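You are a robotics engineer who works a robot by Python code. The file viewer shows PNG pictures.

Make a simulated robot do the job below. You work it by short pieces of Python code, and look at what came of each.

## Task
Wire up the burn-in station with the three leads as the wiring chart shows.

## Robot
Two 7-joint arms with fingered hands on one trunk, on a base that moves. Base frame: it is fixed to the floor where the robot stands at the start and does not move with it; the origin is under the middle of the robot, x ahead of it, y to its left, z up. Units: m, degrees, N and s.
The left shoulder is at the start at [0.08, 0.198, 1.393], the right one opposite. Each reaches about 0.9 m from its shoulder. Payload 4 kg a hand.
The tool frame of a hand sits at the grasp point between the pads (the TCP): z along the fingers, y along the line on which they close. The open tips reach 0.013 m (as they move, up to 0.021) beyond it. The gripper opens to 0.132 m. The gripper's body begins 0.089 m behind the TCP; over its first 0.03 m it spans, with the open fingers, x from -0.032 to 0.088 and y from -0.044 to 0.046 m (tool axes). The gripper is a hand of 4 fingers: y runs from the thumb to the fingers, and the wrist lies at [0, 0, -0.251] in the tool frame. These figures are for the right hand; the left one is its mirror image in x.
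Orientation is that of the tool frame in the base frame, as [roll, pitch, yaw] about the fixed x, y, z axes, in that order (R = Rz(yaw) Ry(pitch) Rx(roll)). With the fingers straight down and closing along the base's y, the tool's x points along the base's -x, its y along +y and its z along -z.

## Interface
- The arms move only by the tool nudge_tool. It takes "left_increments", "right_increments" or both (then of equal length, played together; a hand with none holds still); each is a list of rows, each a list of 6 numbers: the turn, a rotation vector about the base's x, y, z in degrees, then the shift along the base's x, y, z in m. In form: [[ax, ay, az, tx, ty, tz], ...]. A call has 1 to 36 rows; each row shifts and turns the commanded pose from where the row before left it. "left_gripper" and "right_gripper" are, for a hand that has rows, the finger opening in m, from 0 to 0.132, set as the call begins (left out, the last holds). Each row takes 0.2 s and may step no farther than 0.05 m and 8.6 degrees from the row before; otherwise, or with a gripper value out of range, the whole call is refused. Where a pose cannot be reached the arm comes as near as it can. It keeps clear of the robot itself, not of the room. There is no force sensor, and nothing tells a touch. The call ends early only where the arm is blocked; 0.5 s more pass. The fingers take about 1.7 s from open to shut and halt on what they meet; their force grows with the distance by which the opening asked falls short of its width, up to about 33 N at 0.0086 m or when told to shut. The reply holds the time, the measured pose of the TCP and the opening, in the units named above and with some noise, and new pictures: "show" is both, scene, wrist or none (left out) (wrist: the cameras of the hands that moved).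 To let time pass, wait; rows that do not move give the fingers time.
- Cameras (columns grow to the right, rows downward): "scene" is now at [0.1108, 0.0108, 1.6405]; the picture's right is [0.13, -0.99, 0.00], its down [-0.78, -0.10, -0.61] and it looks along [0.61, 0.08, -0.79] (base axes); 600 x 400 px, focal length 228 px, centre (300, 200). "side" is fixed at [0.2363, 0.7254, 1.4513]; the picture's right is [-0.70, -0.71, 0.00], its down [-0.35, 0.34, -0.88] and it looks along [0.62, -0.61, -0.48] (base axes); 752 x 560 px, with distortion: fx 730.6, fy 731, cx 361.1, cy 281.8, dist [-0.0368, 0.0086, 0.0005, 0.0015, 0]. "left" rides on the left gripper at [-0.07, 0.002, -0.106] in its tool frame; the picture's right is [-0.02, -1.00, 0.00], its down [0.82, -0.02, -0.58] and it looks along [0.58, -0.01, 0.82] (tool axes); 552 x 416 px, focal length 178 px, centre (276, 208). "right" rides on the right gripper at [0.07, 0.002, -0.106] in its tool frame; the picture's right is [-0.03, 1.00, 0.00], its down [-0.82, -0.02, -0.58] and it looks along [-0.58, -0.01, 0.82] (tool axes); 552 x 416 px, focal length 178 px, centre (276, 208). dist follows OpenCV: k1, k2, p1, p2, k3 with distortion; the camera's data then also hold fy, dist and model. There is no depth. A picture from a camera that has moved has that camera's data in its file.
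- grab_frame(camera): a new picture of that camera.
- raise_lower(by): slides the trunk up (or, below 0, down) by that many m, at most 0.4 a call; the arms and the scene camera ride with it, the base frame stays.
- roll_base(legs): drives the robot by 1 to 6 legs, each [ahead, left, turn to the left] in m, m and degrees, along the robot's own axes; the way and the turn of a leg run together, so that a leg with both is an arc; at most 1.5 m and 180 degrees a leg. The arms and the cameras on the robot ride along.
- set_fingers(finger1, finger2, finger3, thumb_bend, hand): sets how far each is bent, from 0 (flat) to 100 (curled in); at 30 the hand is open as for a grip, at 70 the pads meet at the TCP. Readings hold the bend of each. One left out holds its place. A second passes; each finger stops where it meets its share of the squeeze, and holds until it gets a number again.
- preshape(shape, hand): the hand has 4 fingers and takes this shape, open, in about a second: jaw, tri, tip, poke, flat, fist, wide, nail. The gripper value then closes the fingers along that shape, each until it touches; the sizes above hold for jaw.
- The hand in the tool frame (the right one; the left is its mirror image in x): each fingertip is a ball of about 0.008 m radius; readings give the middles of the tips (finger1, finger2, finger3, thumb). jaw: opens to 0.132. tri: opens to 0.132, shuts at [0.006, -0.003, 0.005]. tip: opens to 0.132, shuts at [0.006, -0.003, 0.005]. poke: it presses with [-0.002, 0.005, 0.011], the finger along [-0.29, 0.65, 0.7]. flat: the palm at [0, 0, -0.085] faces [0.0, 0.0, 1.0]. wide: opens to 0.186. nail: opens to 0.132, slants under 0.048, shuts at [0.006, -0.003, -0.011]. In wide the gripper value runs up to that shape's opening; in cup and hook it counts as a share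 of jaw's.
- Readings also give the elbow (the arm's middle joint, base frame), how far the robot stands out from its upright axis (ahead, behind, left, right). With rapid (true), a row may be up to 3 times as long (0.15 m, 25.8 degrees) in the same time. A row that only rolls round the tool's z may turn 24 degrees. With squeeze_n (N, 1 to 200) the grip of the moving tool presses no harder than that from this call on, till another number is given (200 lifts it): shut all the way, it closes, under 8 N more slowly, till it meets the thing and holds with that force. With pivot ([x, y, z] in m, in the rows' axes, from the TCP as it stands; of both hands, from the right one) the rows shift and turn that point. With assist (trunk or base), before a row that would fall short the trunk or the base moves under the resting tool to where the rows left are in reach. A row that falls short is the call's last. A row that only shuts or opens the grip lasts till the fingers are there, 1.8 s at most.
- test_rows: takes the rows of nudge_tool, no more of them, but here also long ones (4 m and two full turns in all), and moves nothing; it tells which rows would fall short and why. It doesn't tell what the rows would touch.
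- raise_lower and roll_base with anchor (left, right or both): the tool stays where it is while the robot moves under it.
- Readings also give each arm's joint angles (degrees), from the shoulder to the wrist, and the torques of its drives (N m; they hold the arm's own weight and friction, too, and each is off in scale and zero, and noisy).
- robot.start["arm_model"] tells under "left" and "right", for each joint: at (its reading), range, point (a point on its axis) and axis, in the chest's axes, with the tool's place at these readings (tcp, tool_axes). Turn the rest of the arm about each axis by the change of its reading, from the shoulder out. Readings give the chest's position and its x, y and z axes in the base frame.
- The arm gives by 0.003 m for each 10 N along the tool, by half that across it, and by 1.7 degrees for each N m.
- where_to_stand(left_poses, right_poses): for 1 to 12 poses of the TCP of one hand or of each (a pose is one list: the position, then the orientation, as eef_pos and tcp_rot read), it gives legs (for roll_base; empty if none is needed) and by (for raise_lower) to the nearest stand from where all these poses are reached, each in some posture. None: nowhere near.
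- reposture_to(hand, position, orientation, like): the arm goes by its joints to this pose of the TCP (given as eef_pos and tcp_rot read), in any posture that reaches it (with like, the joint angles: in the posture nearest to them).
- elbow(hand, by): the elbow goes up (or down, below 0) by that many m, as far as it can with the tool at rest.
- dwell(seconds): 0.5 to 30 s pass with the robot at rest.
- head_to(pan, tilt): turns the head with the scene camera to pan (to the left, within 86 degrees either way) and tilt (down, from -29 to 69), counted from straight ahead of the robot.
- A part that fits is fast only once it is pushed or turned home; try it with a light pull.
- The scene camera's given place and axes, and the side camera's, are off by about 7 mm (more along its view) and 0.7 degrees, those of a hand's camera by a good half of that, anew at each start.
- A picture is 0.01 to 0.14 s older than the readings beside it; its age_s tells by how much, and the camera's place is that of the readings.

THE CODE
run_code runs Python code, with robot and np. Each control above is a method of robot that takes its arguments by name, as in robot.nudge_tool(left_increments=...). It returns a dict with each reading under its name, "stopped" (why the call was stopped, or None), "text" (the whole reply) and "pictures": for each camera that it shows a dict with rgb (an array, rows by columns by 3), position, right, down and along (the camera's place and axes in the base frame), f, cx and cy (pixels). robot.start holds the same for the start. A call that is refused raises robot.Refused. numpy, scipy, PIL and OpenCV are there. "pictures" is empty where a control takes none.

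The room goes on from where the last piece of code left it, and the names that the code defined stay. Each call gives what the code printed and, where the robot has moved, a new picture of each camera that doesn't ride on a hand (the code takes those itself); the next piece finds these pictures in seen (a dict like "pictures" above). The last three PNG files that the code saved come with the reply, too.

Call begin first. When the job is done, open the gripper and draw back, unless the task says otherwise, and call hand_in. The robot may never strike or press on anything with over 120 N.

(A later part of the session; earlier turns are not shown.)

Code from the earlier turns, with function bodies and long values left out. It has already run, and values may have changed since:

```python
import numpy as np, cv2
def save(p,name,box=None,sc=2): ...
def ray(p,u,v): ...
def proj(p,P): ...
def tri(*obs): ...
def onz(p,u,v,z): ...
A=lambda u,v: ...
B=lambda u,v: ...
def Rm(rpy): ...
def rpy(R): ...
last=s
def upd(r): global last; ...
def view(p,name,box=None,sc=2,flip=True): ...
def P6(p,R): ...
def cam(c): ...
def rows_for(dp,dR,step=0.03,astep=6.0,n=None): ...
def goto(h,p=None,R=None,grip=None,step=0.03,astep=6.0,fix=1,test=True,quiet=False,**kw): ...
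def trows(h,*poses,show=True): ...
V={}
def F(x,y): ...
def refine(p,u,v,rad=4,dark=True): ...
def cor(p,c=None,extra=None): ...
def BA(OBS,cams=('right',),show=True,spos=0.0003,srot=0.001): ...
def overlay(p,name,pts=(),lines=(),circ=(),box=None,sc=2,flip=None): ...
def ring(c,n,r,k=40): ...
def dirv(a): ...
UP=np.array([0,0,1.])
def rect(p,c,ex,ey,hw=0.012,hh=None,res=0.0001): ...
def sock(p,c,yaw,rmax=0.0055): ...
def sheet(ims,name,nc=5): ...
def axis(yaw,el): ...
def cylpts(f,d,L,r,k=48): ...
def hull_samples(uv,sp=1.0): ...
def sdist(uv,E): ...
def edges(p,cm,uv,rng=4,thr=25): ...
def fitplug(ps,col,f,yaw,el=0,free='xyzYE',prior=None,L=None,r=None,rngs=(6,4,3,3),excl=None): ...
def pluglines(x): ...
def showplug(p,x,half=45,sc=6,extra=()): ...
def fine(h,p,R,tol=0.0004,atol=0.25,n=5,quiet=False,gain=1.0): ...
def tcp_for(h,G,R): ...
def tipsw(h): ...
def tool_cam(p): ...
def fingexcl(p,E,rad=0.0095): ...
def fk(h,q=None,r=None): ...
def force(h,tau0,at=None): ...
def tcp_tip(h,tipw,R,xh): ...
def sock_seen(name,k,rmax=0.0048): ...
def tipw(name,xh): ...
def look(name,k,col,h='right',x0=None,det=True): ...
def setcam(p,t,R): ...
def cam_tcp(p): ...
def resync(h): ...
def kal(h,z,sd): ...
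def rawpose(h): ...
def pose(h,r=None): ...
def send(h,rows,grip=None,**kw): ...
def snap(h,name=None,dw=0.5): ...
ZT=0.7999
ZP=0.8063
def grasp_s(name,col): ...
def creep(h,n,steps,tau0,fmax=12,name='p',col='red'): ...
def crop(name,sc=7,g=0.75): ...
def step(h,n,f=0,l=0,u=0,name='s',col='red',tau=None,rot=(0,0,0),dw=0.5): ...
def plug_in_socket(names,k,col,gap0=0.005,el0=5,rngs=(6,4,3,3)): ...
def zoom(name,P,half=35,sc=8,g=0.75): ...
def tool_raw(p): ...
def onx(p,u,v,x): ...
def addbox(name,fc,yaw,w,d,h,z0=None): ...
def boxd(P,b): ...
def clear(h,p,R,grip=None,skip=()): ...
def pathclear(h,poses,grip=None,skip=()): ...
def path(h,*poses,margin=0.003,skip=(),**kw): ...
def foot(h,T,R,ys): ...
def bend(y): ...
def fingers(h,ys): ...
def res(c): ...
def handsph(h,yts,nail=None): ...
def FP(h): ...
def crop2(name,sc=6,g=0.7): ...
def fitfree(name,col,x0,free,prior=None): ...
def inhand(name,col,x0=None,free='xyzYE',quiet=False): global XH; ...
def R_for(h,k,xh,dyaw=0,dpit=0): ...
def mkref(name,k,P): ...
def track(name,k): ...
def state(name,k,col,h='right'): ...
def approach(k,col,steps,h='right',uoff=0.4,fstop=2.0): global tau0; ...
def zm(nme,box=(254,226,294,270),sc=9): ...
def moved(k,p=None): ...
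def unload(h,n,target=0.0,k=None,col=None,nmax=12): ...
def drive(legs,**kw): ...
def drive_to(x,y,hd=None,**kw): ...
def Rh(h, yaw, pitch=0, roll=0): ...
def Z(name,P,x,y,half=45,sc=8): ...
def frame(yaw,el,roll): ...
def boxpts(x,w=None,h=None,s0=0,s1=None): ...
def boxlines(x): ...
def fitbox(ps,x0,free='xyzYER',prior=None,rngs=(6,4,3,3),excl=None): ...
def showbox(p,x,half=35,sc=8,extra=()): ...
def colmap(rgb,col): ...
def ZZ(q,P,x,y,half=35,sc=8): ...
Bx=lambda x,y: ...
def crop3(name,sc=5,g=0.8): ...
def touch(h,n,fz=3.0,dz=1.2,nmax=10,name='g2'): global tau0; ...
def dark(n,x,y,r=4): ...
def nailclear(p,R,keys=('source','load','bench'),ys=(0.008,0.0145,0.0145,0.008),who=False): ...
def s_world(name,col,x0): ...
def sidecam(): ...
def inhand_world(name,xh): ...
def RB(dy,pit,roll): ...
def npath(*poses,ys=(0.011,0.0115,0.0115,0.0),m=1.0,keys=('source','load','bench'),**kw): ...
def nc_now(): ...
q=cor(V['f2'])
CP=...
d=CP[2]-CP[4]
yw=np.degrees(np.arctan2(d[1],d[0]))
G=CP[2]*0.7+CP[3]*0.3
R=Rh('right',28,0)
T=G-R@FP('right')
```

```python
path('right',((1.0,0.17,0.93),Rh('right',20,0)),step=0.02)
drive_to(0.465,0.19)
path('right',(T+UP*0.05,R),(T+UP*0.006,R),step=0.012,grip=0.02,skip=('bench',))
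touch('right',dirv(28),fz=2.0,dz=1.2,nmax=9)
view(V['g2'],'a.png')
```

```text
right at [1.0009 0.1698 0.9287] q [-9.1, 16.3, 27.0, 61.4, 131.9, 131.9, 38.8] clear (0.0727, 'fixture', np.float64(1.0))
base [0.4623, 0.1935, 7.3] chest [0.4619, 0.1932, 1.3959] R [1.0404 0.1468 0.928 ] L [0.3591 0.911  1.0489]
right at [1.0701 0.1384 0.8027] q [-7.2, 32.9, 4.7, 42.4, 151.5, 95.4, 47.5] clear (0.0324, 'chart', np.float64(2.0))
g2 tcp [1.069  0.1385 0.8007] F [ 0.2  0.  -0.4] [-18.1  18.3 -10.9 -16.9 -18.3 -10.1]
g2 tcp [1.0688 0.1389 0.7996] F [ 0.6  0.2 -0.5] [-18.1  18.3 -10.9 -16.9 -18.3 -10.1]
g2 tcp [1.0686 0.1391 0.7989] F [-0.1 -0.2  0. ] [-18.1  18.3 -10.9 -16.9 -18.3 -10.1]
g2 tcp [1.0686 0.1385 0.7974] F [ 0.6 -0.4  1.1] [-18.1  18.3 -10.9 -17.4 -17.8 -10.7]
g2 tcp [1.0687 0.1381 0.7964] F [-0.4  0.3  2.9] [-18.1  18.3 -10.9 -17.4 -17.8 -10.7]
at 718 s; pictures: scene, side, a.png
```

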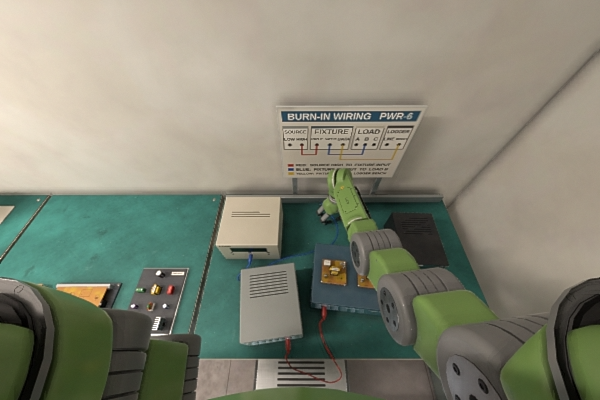

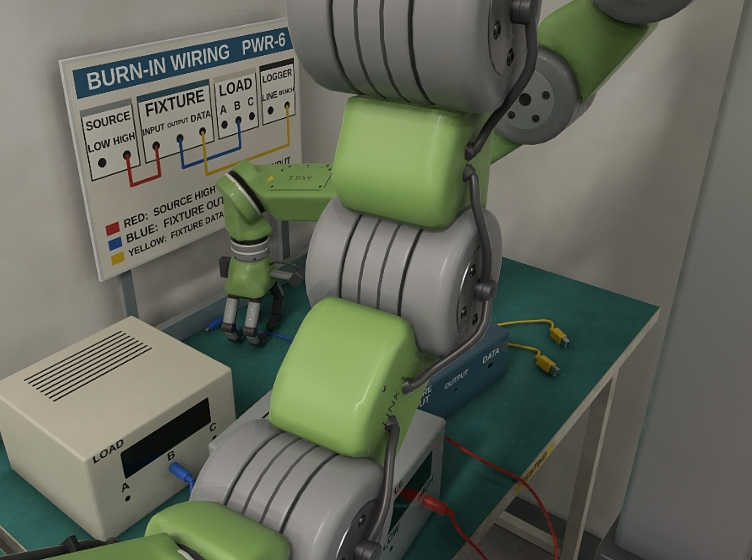

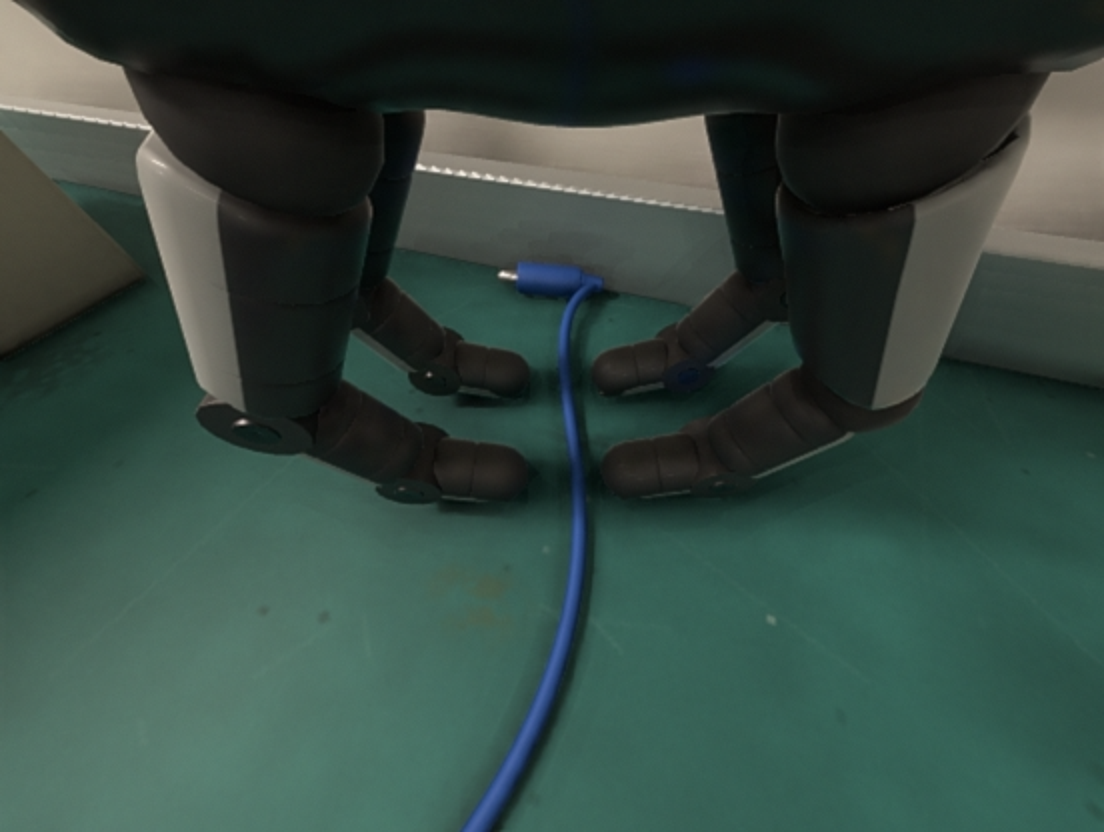

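```python
send('right',[[0]*6]*8,grip=0.0,squeeze_n=10);print(last['right_fingertips'])
p0,R0=pose('right')
path('right',(p0+[0,0,0.004],R0),step=0.002,skip=('bench',))
path('right',(p0+[-0.04,0.0,0.005],Rh('right',30)),step=0.005,skip=('bench',))
view(snap('right','t'),'a.png')
path('right',(p0+[-0.075,0.01,0.005],Rh('right',36)),step=0.005,skip=('bench',))
view(snap('right','t'),'b.png')
```

```text
[[0.0179, 0.006, -0.0094], [-0.0177, 0.0069, -0.01], [-0.0181, -0.0075, -0.0107], [0.0182, -0.0075, -0.0104]]
right at [1.0691 0.1381 0.8008] q [-7.1, 33.9, 3.9, 41.2, 152.1, 94.1, 47.9] clear (0.0358, 'rail', np.float64(0.07))
right at [1.0281 0.1384 0.8017] q [-8.6, 20.4, 10.9, 54.1, 148.1, 102.8, 43.7] clear (0.0385, 'chart', np.float64(0.07))
right at [0.9931 0.1483 0.8016] q [-11.2, 12.8, 14.4, 60.9, 145.8, 107.0, 38.7] clear (0.0179, 'fixture', np.float64(1.0))
at 727 s; pictures: scene, side, a.png, b.png
```

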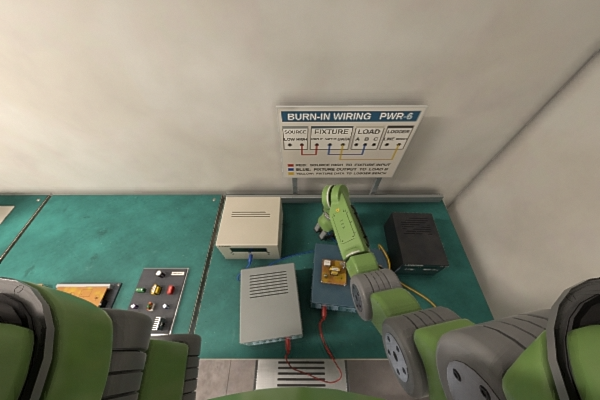

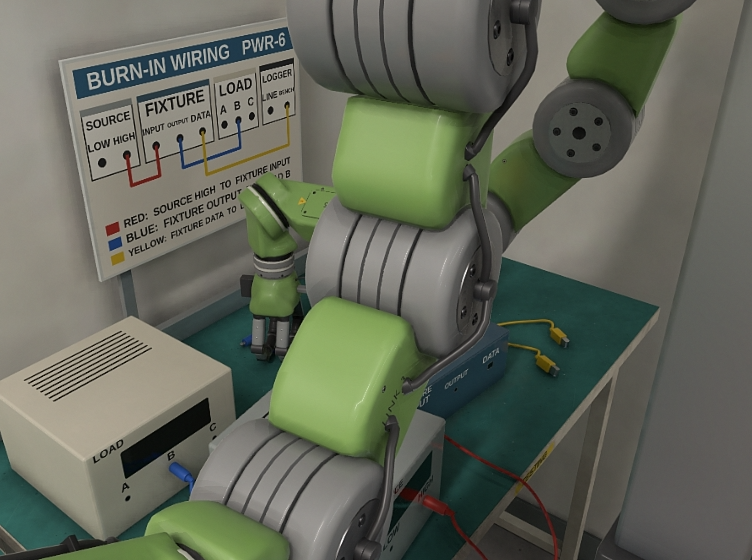

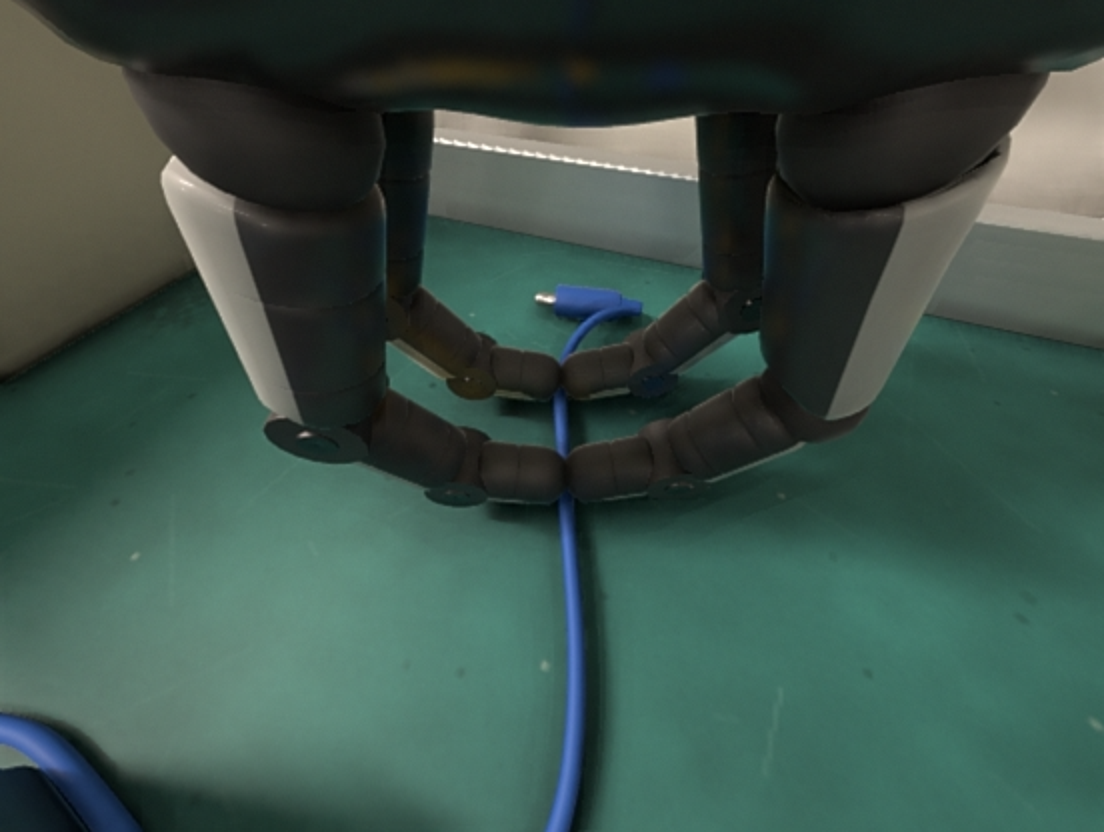

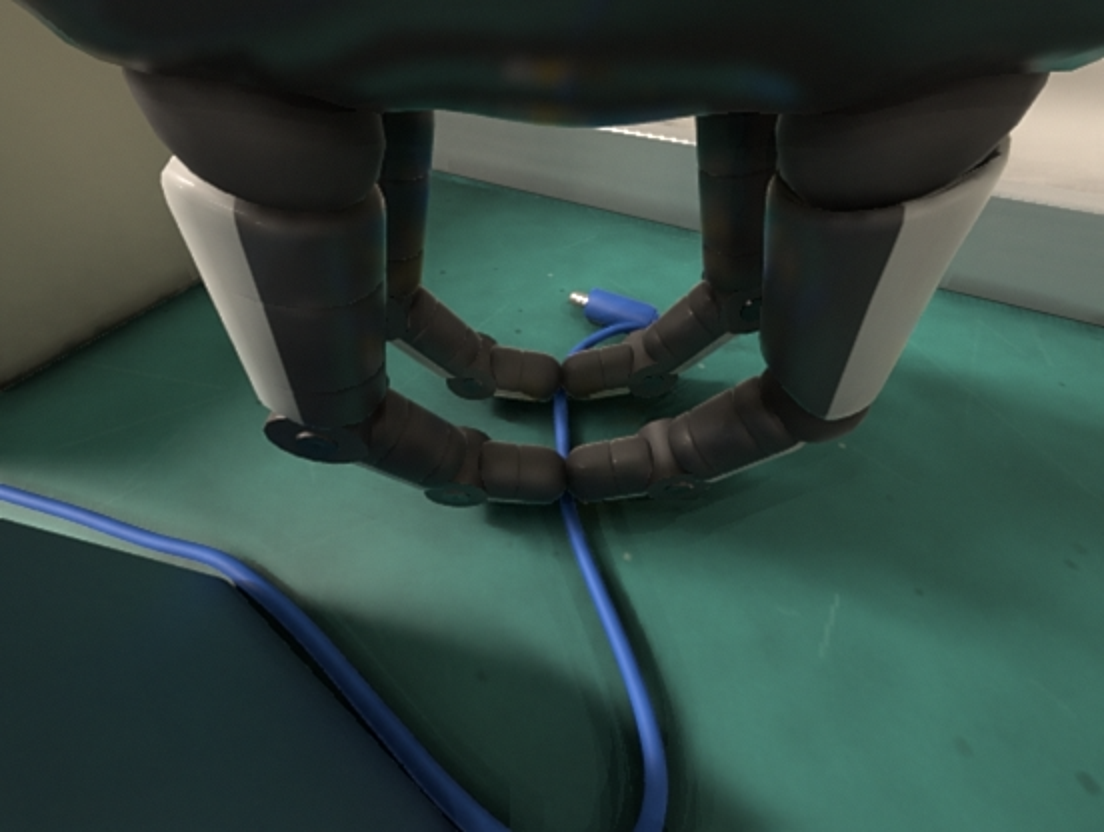

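```python
p0,R0=pose('right')
path('right',(p0+[0,0.01,0.03],R0),step=0.005,skip=('bench',))
view(snap('right','t'),'a.png',box=(196,170,356,300),sc=5)
path('right',(p0+[0,0.02,0.065],R0),step=0.005,skip=('bench',))
view(snap('right','t',1.0),'b.png',box=(196,170,356,300),sc=5)
save(cam('side'),'c.png',box=(190,260,330,380),sc=6)
```

```text
right at [0.993  0.1583 0.8309] q [-12.3, 11.0, 18.3, 63.9, 142.1, 114.3, 36.1] clear (0.0189, 'fixture', np.float64(0.07))
right at [0.9937 0.1681 0.866 ] q [-13.2, 10.0, 22.7, 65.9, 137.6, 122.4, 32.4] clear (0.0276, 'fixture', np.float64(0.07))
at 732 s; pictures: scene, side, a.png, b.png, c.png
```

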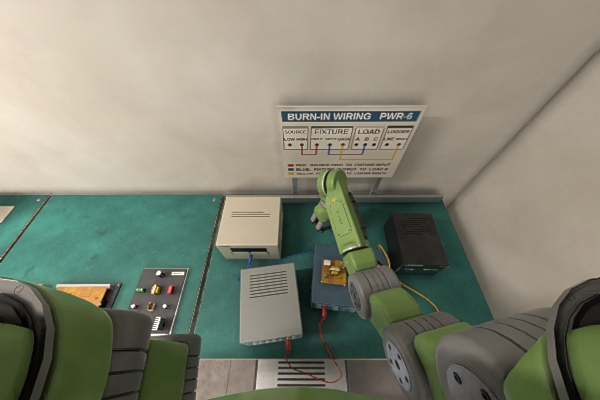

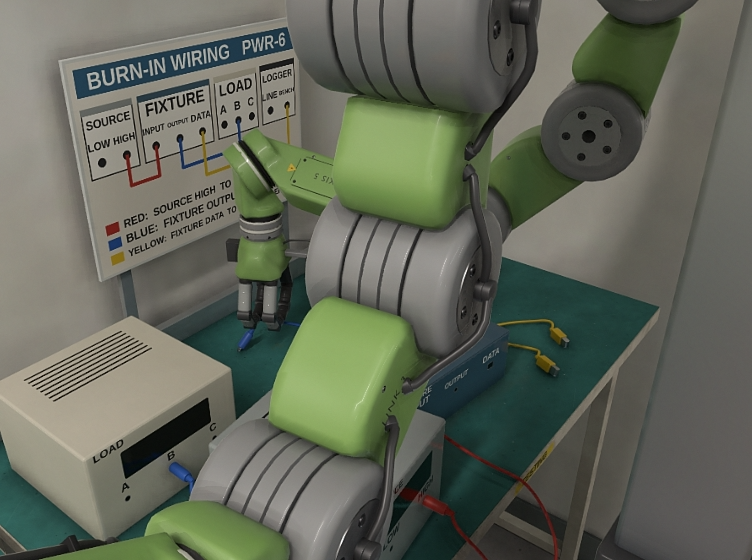

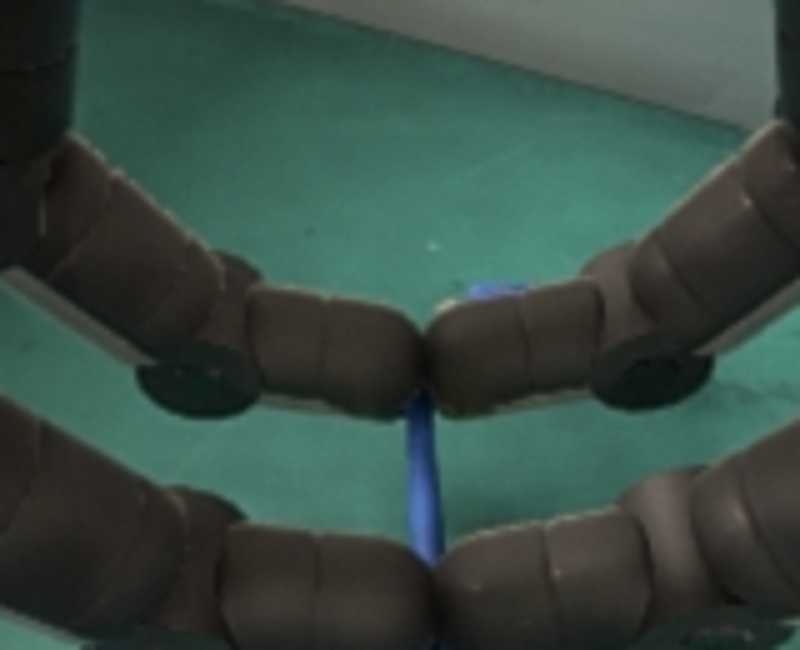

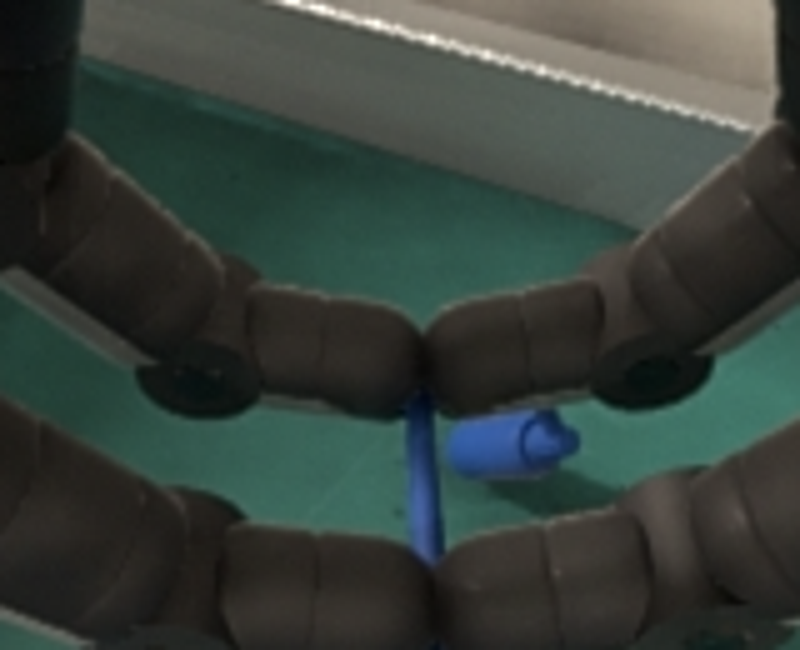

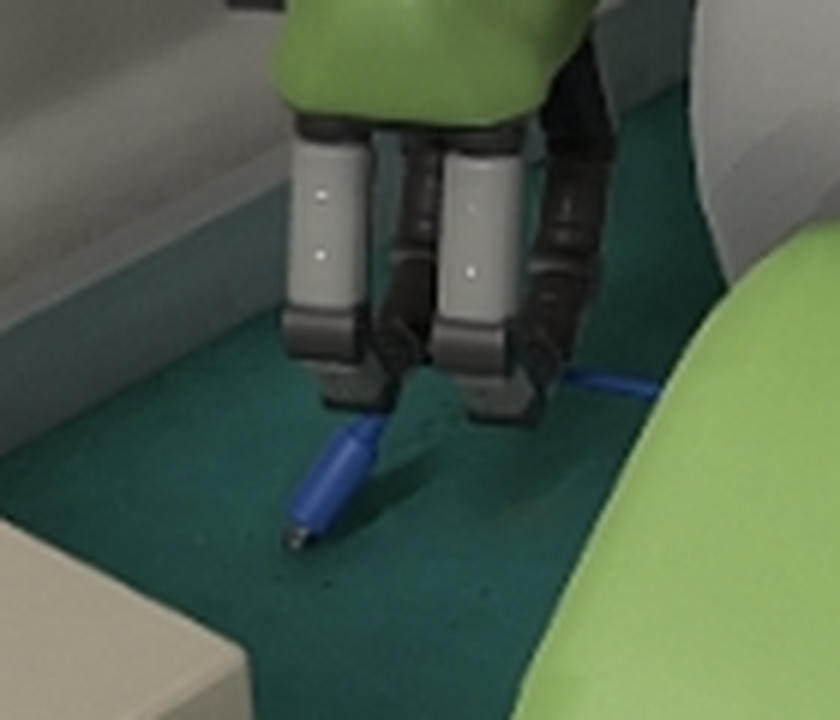

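```python
p0,R0=pose('right')
path('right',(p0+[0.005,0.02,0.03],Rh('right',50)),step=0.004,astep=2)
view(snap('right','t',2.0),'b.png',box=(196,130,356,280),sc=5)
save(cam('side'),'c.png',box=(170,240,330,380),sc=6)
```

```text
right at [0.9995 0.1875 0.8967] q [-15.3, 10.7, 27.1, 64.4, 134.4, 128.0, 16.9] clear (0.0376, 'fixture', np.float64(0.07))
at 737 s; pictures: scene, side, b.png, c.png
```

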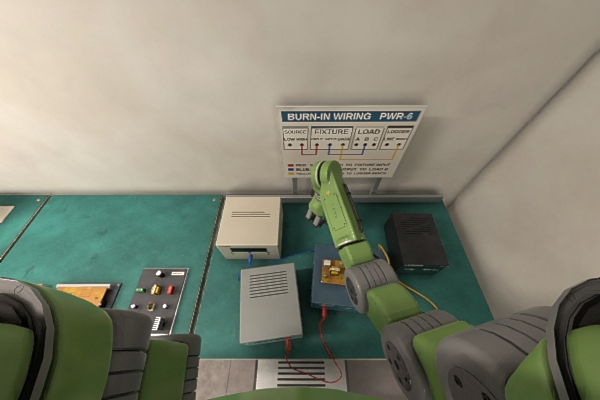

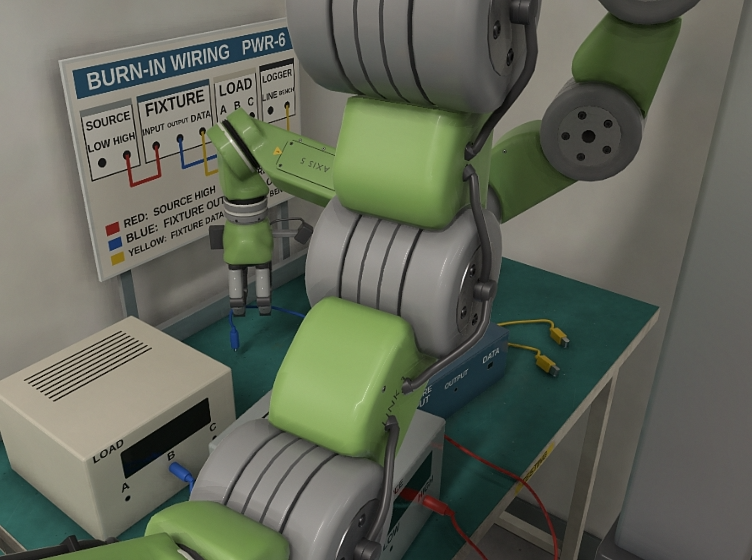

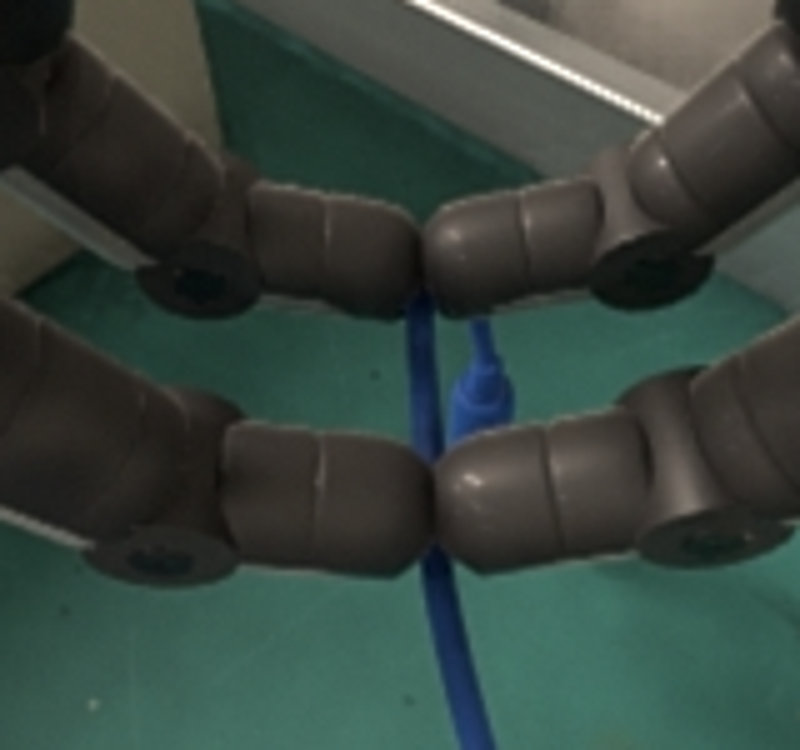

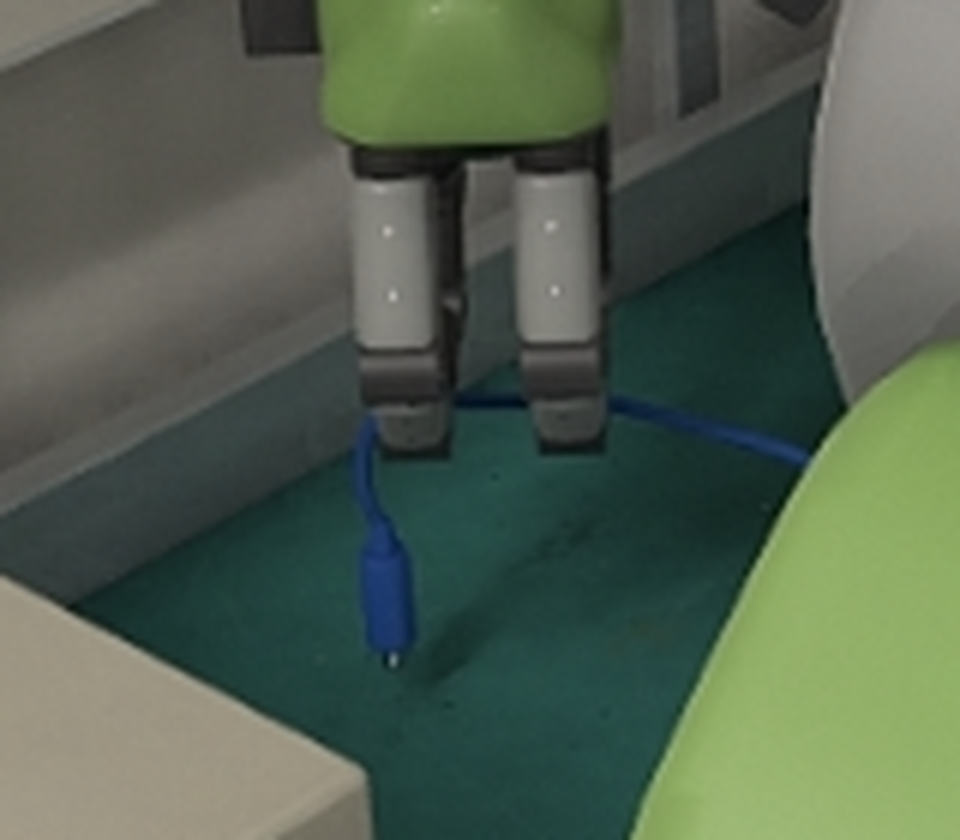

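```python
q=cor(V['t']);sd=sidecam()
Pt,e=tri((q,552-(196+ (800-480)/5) if False else 356-480/5, 280-385/5),(sd,170+384/6,240+545/6));print('plug back face',Pt,e, 'tip z',Pt[2]-0.036)
p0,R0=pose('right');h=Pt[2]-0.036-ZT;d=dirv(50)
A0=p0+[0.03,0.03,0]
path('right',(A0,R0),step=0.004);upd(robot.dwell(seconds=1.5))
A1=A0-UP*(h+0.001)
path('right',(A1,R0),(A1-d*0.02-UP*0.008,R0),(A1-d*0.045-UP*0.03,R0),step=0.003)
save(cam('side'),'a.png',box=(170,240,330,380),sc=6)
A2=A1-d*0.075;A2[2]=0.803
path('right',(A2,R0),step=0.004,skip=('bench',))
view(snap('right','t'),'b.png')
```

```text
plug back face [1.0321 0.2052 0.851 ] [0.0002, 0.0002] tip z 0.8150090103484864
right at [1.0299 0.2176 0.8961] q [-17.1, 21.3, 21.1, 56.0, 138.0, 122.1, 22.3] clear (0.0542, 'fixture', np.float64(0.07))
right at [1.0005 0.1824 0.8513] q [-14.7, 13.1, 20.2, 61.8, 140.9, 117.0, 22.8] clear (0.032, 'fixture', np.float64(3.0))
right at [0.9809 0.1596 0.8019] q [-12.9, 10.4, 16.1, 62.2, 145.7, 107.7, 25.8] clear (0.0098, 'fixture', np.float64(1.0))
at 751 s; pictures: scene, side, a.png, b.png
```

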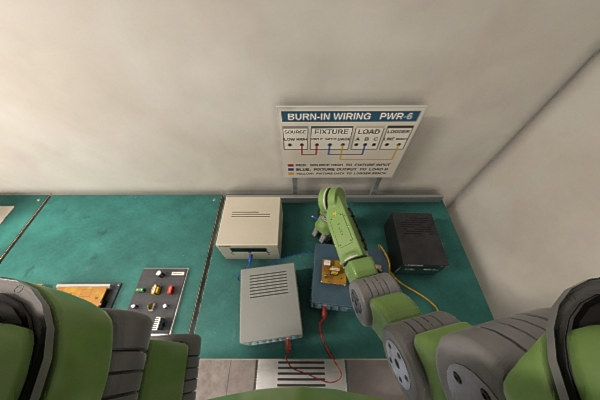

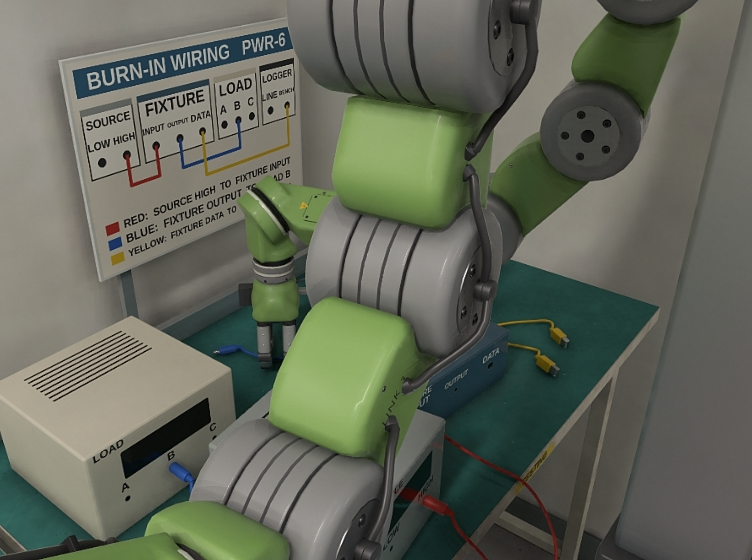

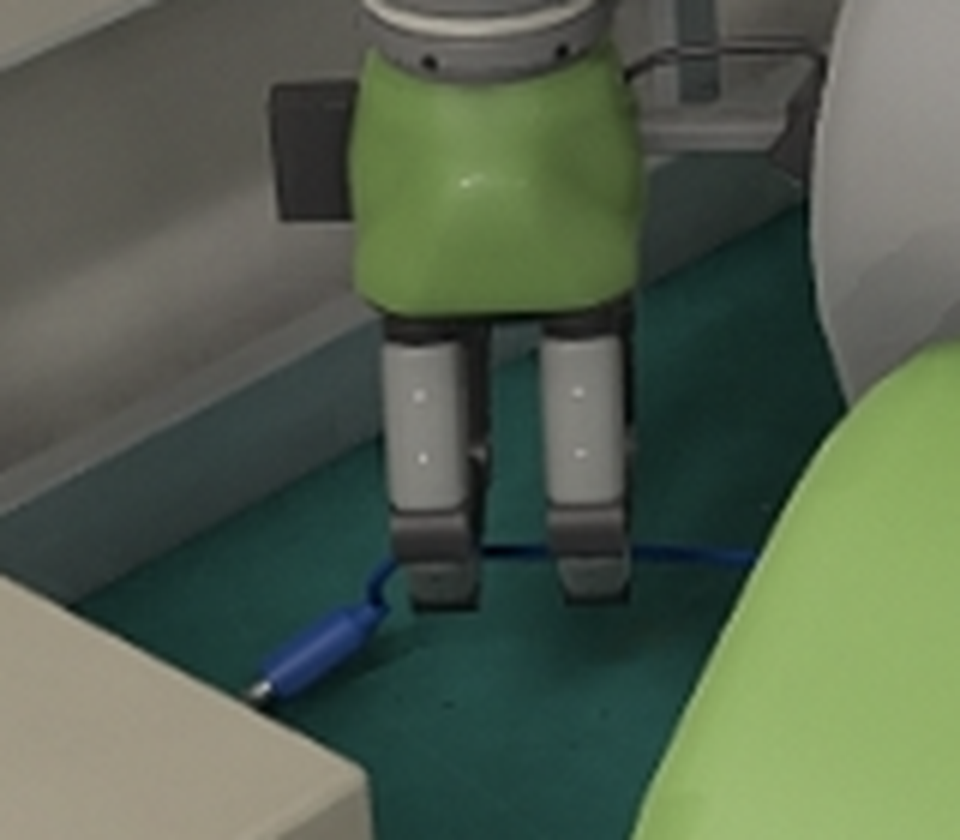

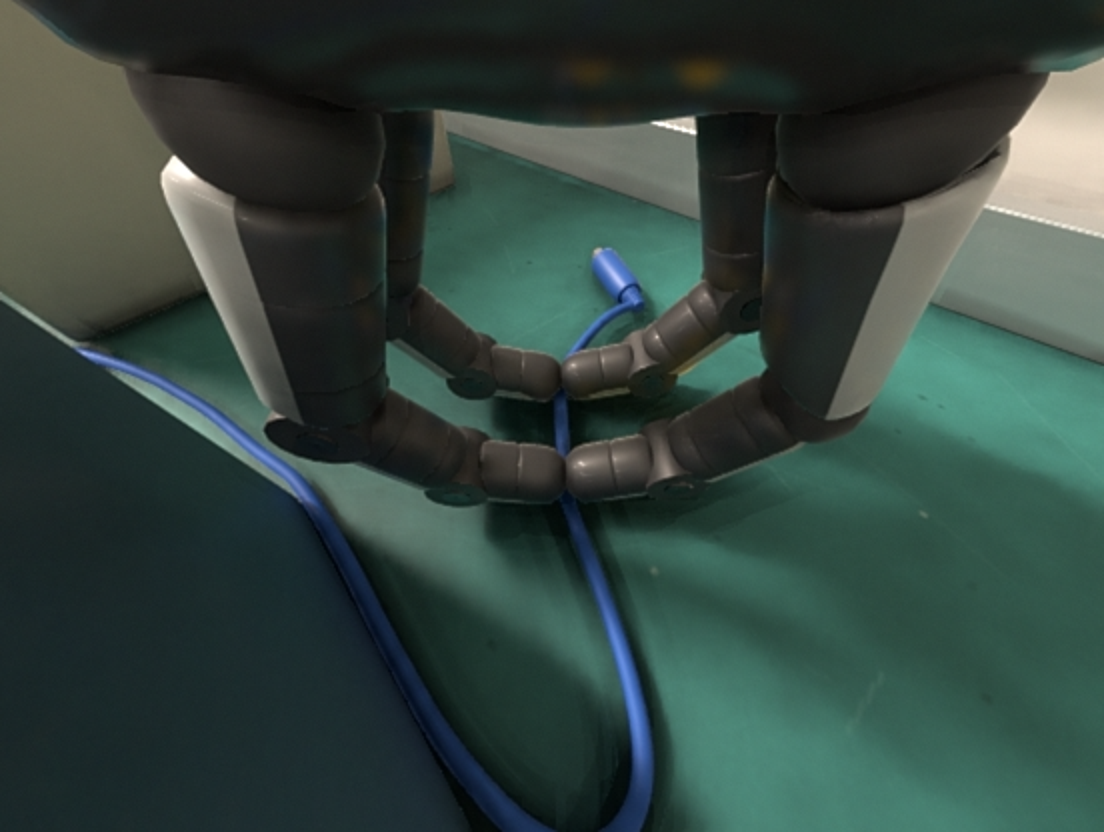

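```python
p0,R0=pose('right');send('right',rows_for([0,0,-0.003],[0,0,0],step=0.002));send('right',[[0]*6]*6,grip=0.018)
send('right',rows_for(UP*0.04,[0,0,0],step=0.006))
snap('right','t',1.5);view(V['t'],'a.png')
q=cor(V['t']);cm=colmap(q['rgb'],'blue');print(cm.shape,cm.max())
```

```text
(416, 552) 104.7
at 757 s; pictures: scene, side, a.png
```

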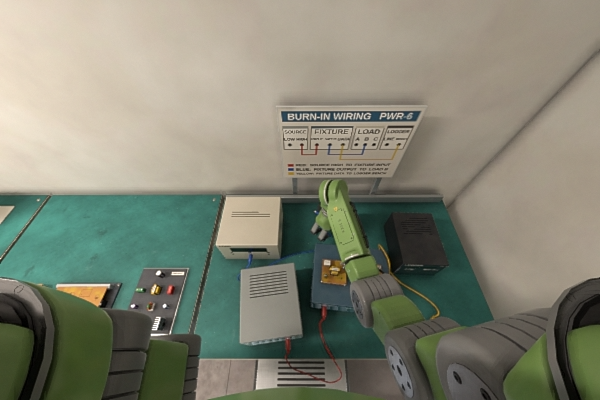

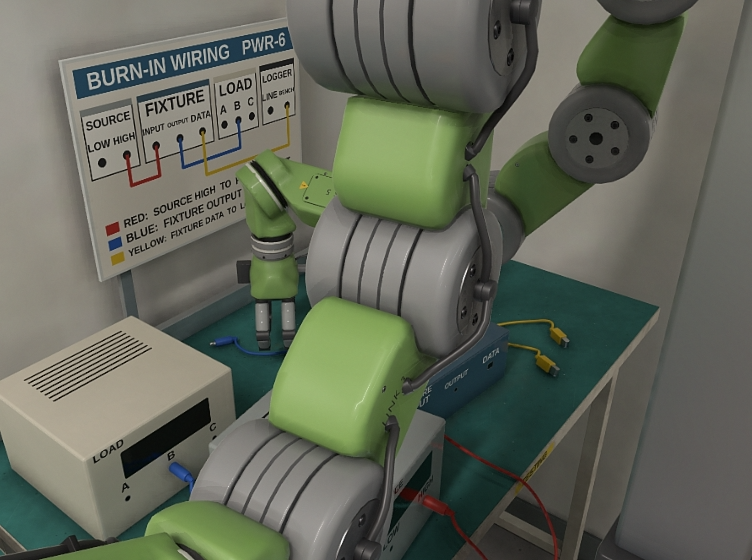

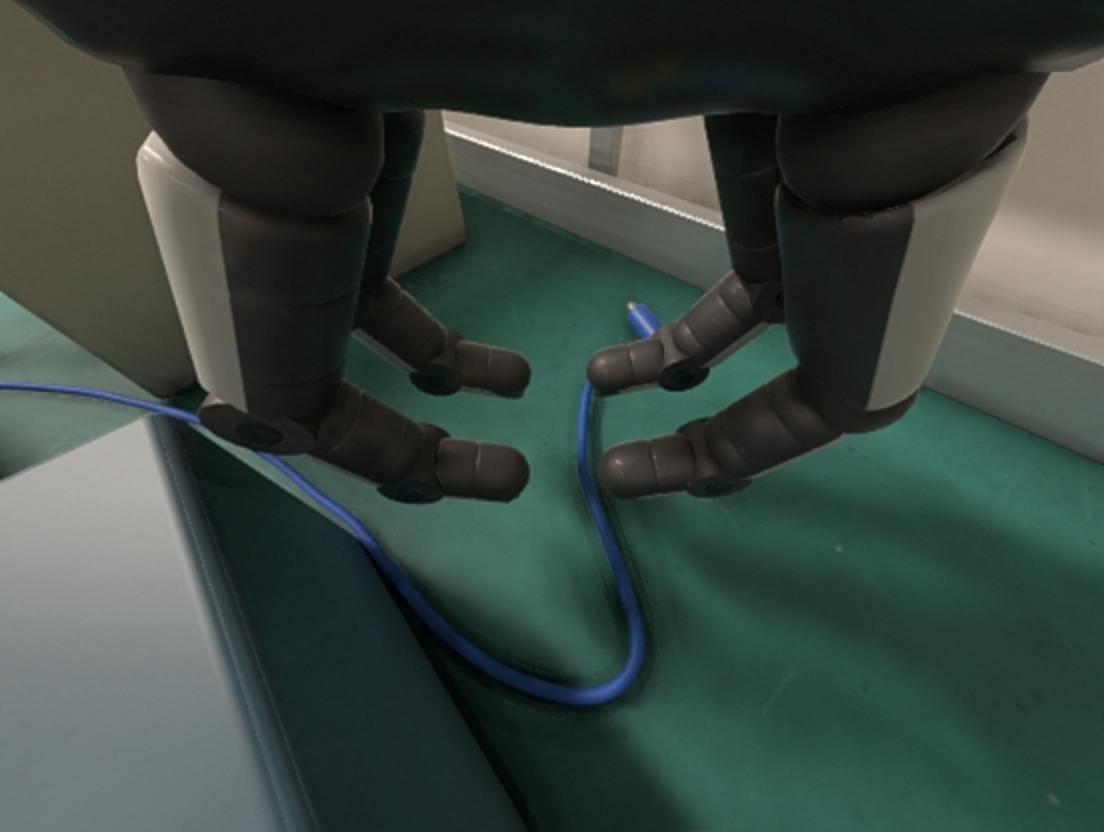

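```python
f0=onz(q,*F(635,310),ZP);f1=onz(q,*F(652,333),ZP);d=f0-f1;yw=np.degrees(np.arctan2(d[1],d[0]));print(f0,yw)
R=Rh('right',yw,0);T=f0-dirv(yw)*0.033;T[2]=0.796;print(clear('right',T,R))
path('right',(T+UP*0.045-dirv(yw)*0.01,R),step=0.012,grip=0.026)
snap('right','b1');view(V['b1'],'a.png')
x,E,m=fitplug([cor(V['b1'])],'blue',f0,yw,0,'xyY',rngs=(8,6,4,3,3),excl=fingexcl);print(x,m);save(showplug(cor(V['b1']),x,35,8),'b.png',sc=1)
```

```text
[1.0858 0.21   0.8063] 67.53181583957421
{'fixture': 0.09451781713834302, 'boards': 0.1475630022918421, 'source': 0.20679565242335354, 'load': 0.11531399957862405, 'logger': 0.15602903796720838, 'chart': 0.02481292883136492, 'rail': 0.0062486124874271565, 'bench': -0.0008999999999999876}
right at [1.0703 0.1703 0.839 ] q [-10.6, 31.0, 10.8, 43.9, 147.8, 103.0, 8.2] clear (0.011, 'fixture', np.float64(0.07))
[ 1.084   0.2082  0.8063 70.4161  0.      0.0263  0.0064] 0.2617456185167839
at 760 s; pictures: scene, side, a.png, b.png
```

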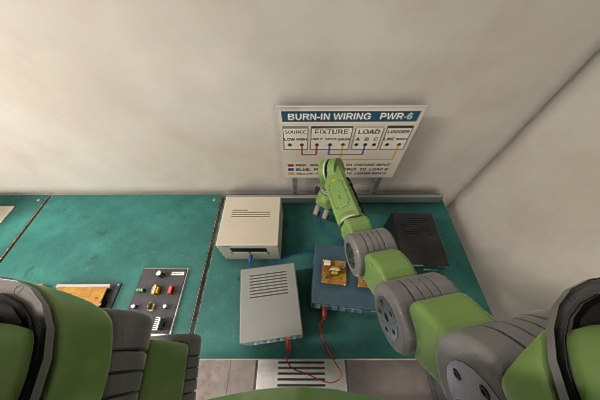

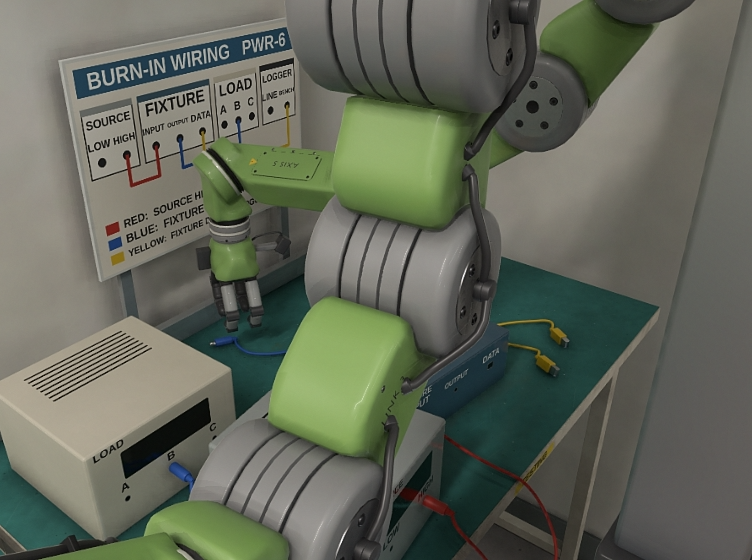

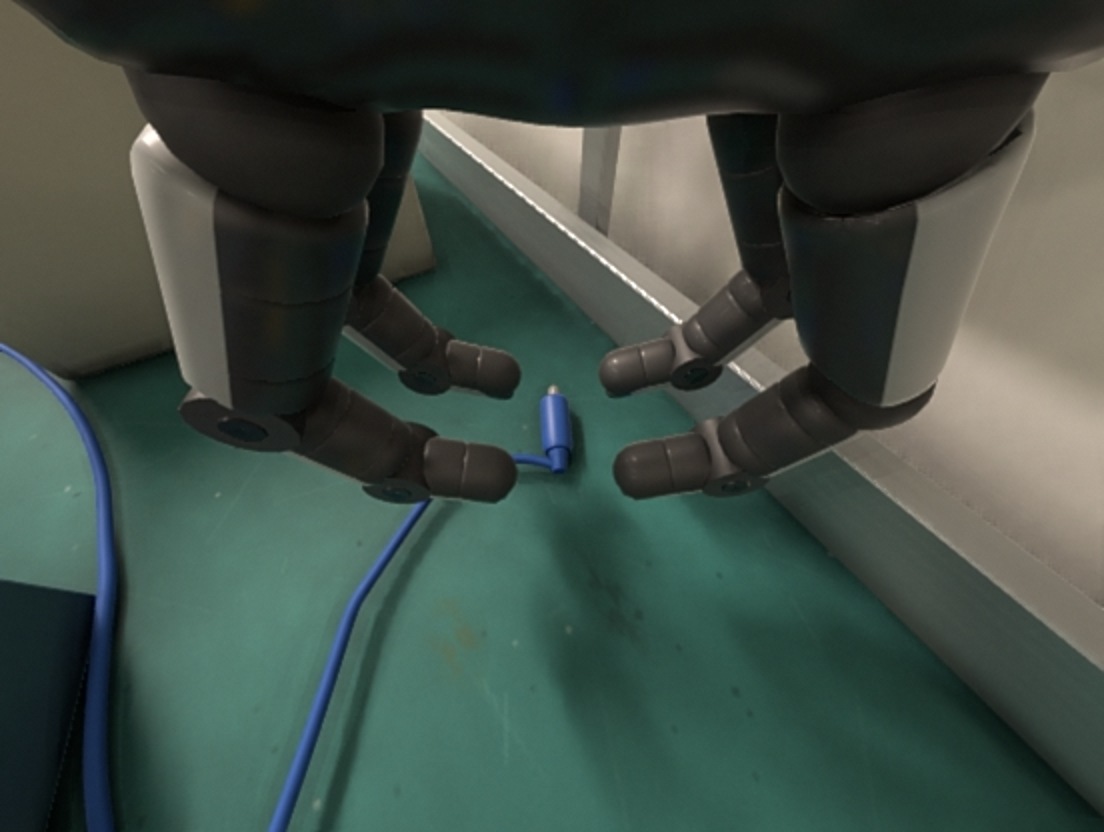

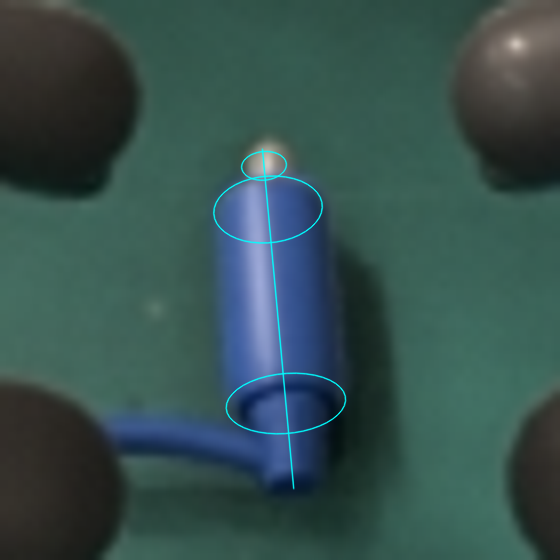

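```python
q=cor(V['b1'])
ft=[onz(q,*F(*a),ZT) for a in [(430,160),(560,287),(790,514),(1000,716)]];print(ft)
a,b=ft[0],ft[-1];nr=np.cross(b-a,UP);nr/=np.linalg.norm(nr);print(nr)
for px in [(440,125),(600,252),(740,368),(900,503)]:
    o,d=ray(q,*F(*px));print(o+d*((a-o)@nr)/(d@nr))
addbox('rail',(ft[2][0],ft[2][1]),7.5,1.2,0.05,0.04)
for yaw in (70.4,64,58):
  for op in (0.018,0.024):
    R=Rh('right',yaw,0);G=x[:3]-dirv(x[3])*0.016;G[2]=0.8073
    print(yaw,op,nailclear(G-R@FP('right'),R,('rail','chart'),[op/2+0.008]*4))
```

```text
[array([1.0968, 0.5406, 0.7999]), array([1.1285, 0.2979, 0.7999]), array([1.1504, 0.1229, 0.7999]), array([1.1609, 0.0505, 0.7999])]
[-0.9915 -0.1297  0.    ]
[1.1041 0.4845 0.8408]
[1.1333 0.2618 0.8413]
[1.1451 0.1713 0.8398]
[1.1531 0.1101 0.838 ]
70.4 0.018 {'rail': 6.5, 'chart': 25.8}
70.4 0.024 {'rail': 5.6, 'chart': 25.8}
64 0.018 {'rail': 9.3, 'chart': 27.6}
64 0.024 {'rail': 8.4, 'chart': 27.6}
58 0.018 {'rail': 12.4, 'chart': 29.1}
58 0.024 {'rail': 11.5, 'chart': 29.1}
at 760 s; pictures: none, as the robot has not moved
```

```python
f=dirv(x[3]);G=x[:3]-f*0.0155;G[2]=0.8073;R=Rh('right',69.5,-1);T=G-R@FP('right')
ys3=(0.018,)*4
npath((T+UP*0.018,R),ys=ys3,keys=('rail','chart'),m=3,step=0.005,grip=0.02)
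snap('right','b8');x,E,m=fitplug([cor(V['b8'])],'blue',x[:3],x[3],0,'xyY',rngs=(4,3,3),excl=fingexcl);print(x,m)
f=dirv(x[3]);G=x[:3]-f*0.0155;G[2]=0.8073;T=G-R@FP('right')
npath((T+UP*0.006,R),ys=ys3,keys=('rail','chart'),m=3,step=0.003)
touch('right',f,fz=3.0,dz=1.2,nmax=9)
view(V['g2'],'b.png',box=(176,140,376,290),sc=4);SG=s_world('g2','blue',x)
```

```text
clear (12.2, 'rail', np.float64(1.0))
right at [1.0724 0.1762 0.8156] q [-11.5, 37.2, 5.0, 37.0, 150.5, 95.7, 10.4] clear (0.0103, 'rail', np.float64(1.0))
[ 1.0835  0.207   0.8063 70.7514  0.      0.0263  0.0064] 0.44451321018129875
clear (8.8, 'rail', np.float64(1.0))
right at [1.0716 0.175  0.8031] q [-11.4, 40.0, 1.9, 33.8, 152.4, 91.1, 12.3] clear (0.0054, 'bench', np.float64(1.0))
g2 tcp [1.0717 0.1751 0.8029] F [-0.2 -0.   0.3] [-17.8  17.4 -10.6 -18.6 -18.1 -11.1]
g2 tcp [1.0715 0.1755 0.8013] F [-0.1 -0.1  0.2] [-17.8  17.4 -10.6 -18.6 -18.1 -11.1]
g2 tcp [1.071  0.1754 0.8001] F [-0.4  0.1  0.4] [-17.8  17.4 -10.6 -18.6 -18.1 -11.1]
g2 tcp [1.0707 0.1756 0.7986] F [ 0.1 -0.   0.1] [-17.8  17.4 -10.6 -18.6 -18.1 -11.1]
g2 tcp [1.0706 0.1753 0.7974] F [ 0.2 -0.1 -0.3] [-17.8  17.4 -10.6 -18.6 -18.1 -11.1]
g2 tcp [1.071  0.1757 0.7966] F [-0.3  0.1  2. ] [-17.8  17.4 -10.6 -18.6 -18.1 -11.1]
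g2 tcp [1.0715 0.1759 0.7958] F [-1.8  1.2  6.3] [-17.8  17.4 -10.6 -18.6 -18.1 -11.1]
plug [ 1.0837  0.2063  0.8063 69.6184] s 0.014374141716679206 lat -0.00047500936936272257 z -0.0001311604986086179 0.3487524954730361
at 771 s; pictures: scene, side, b.png
```

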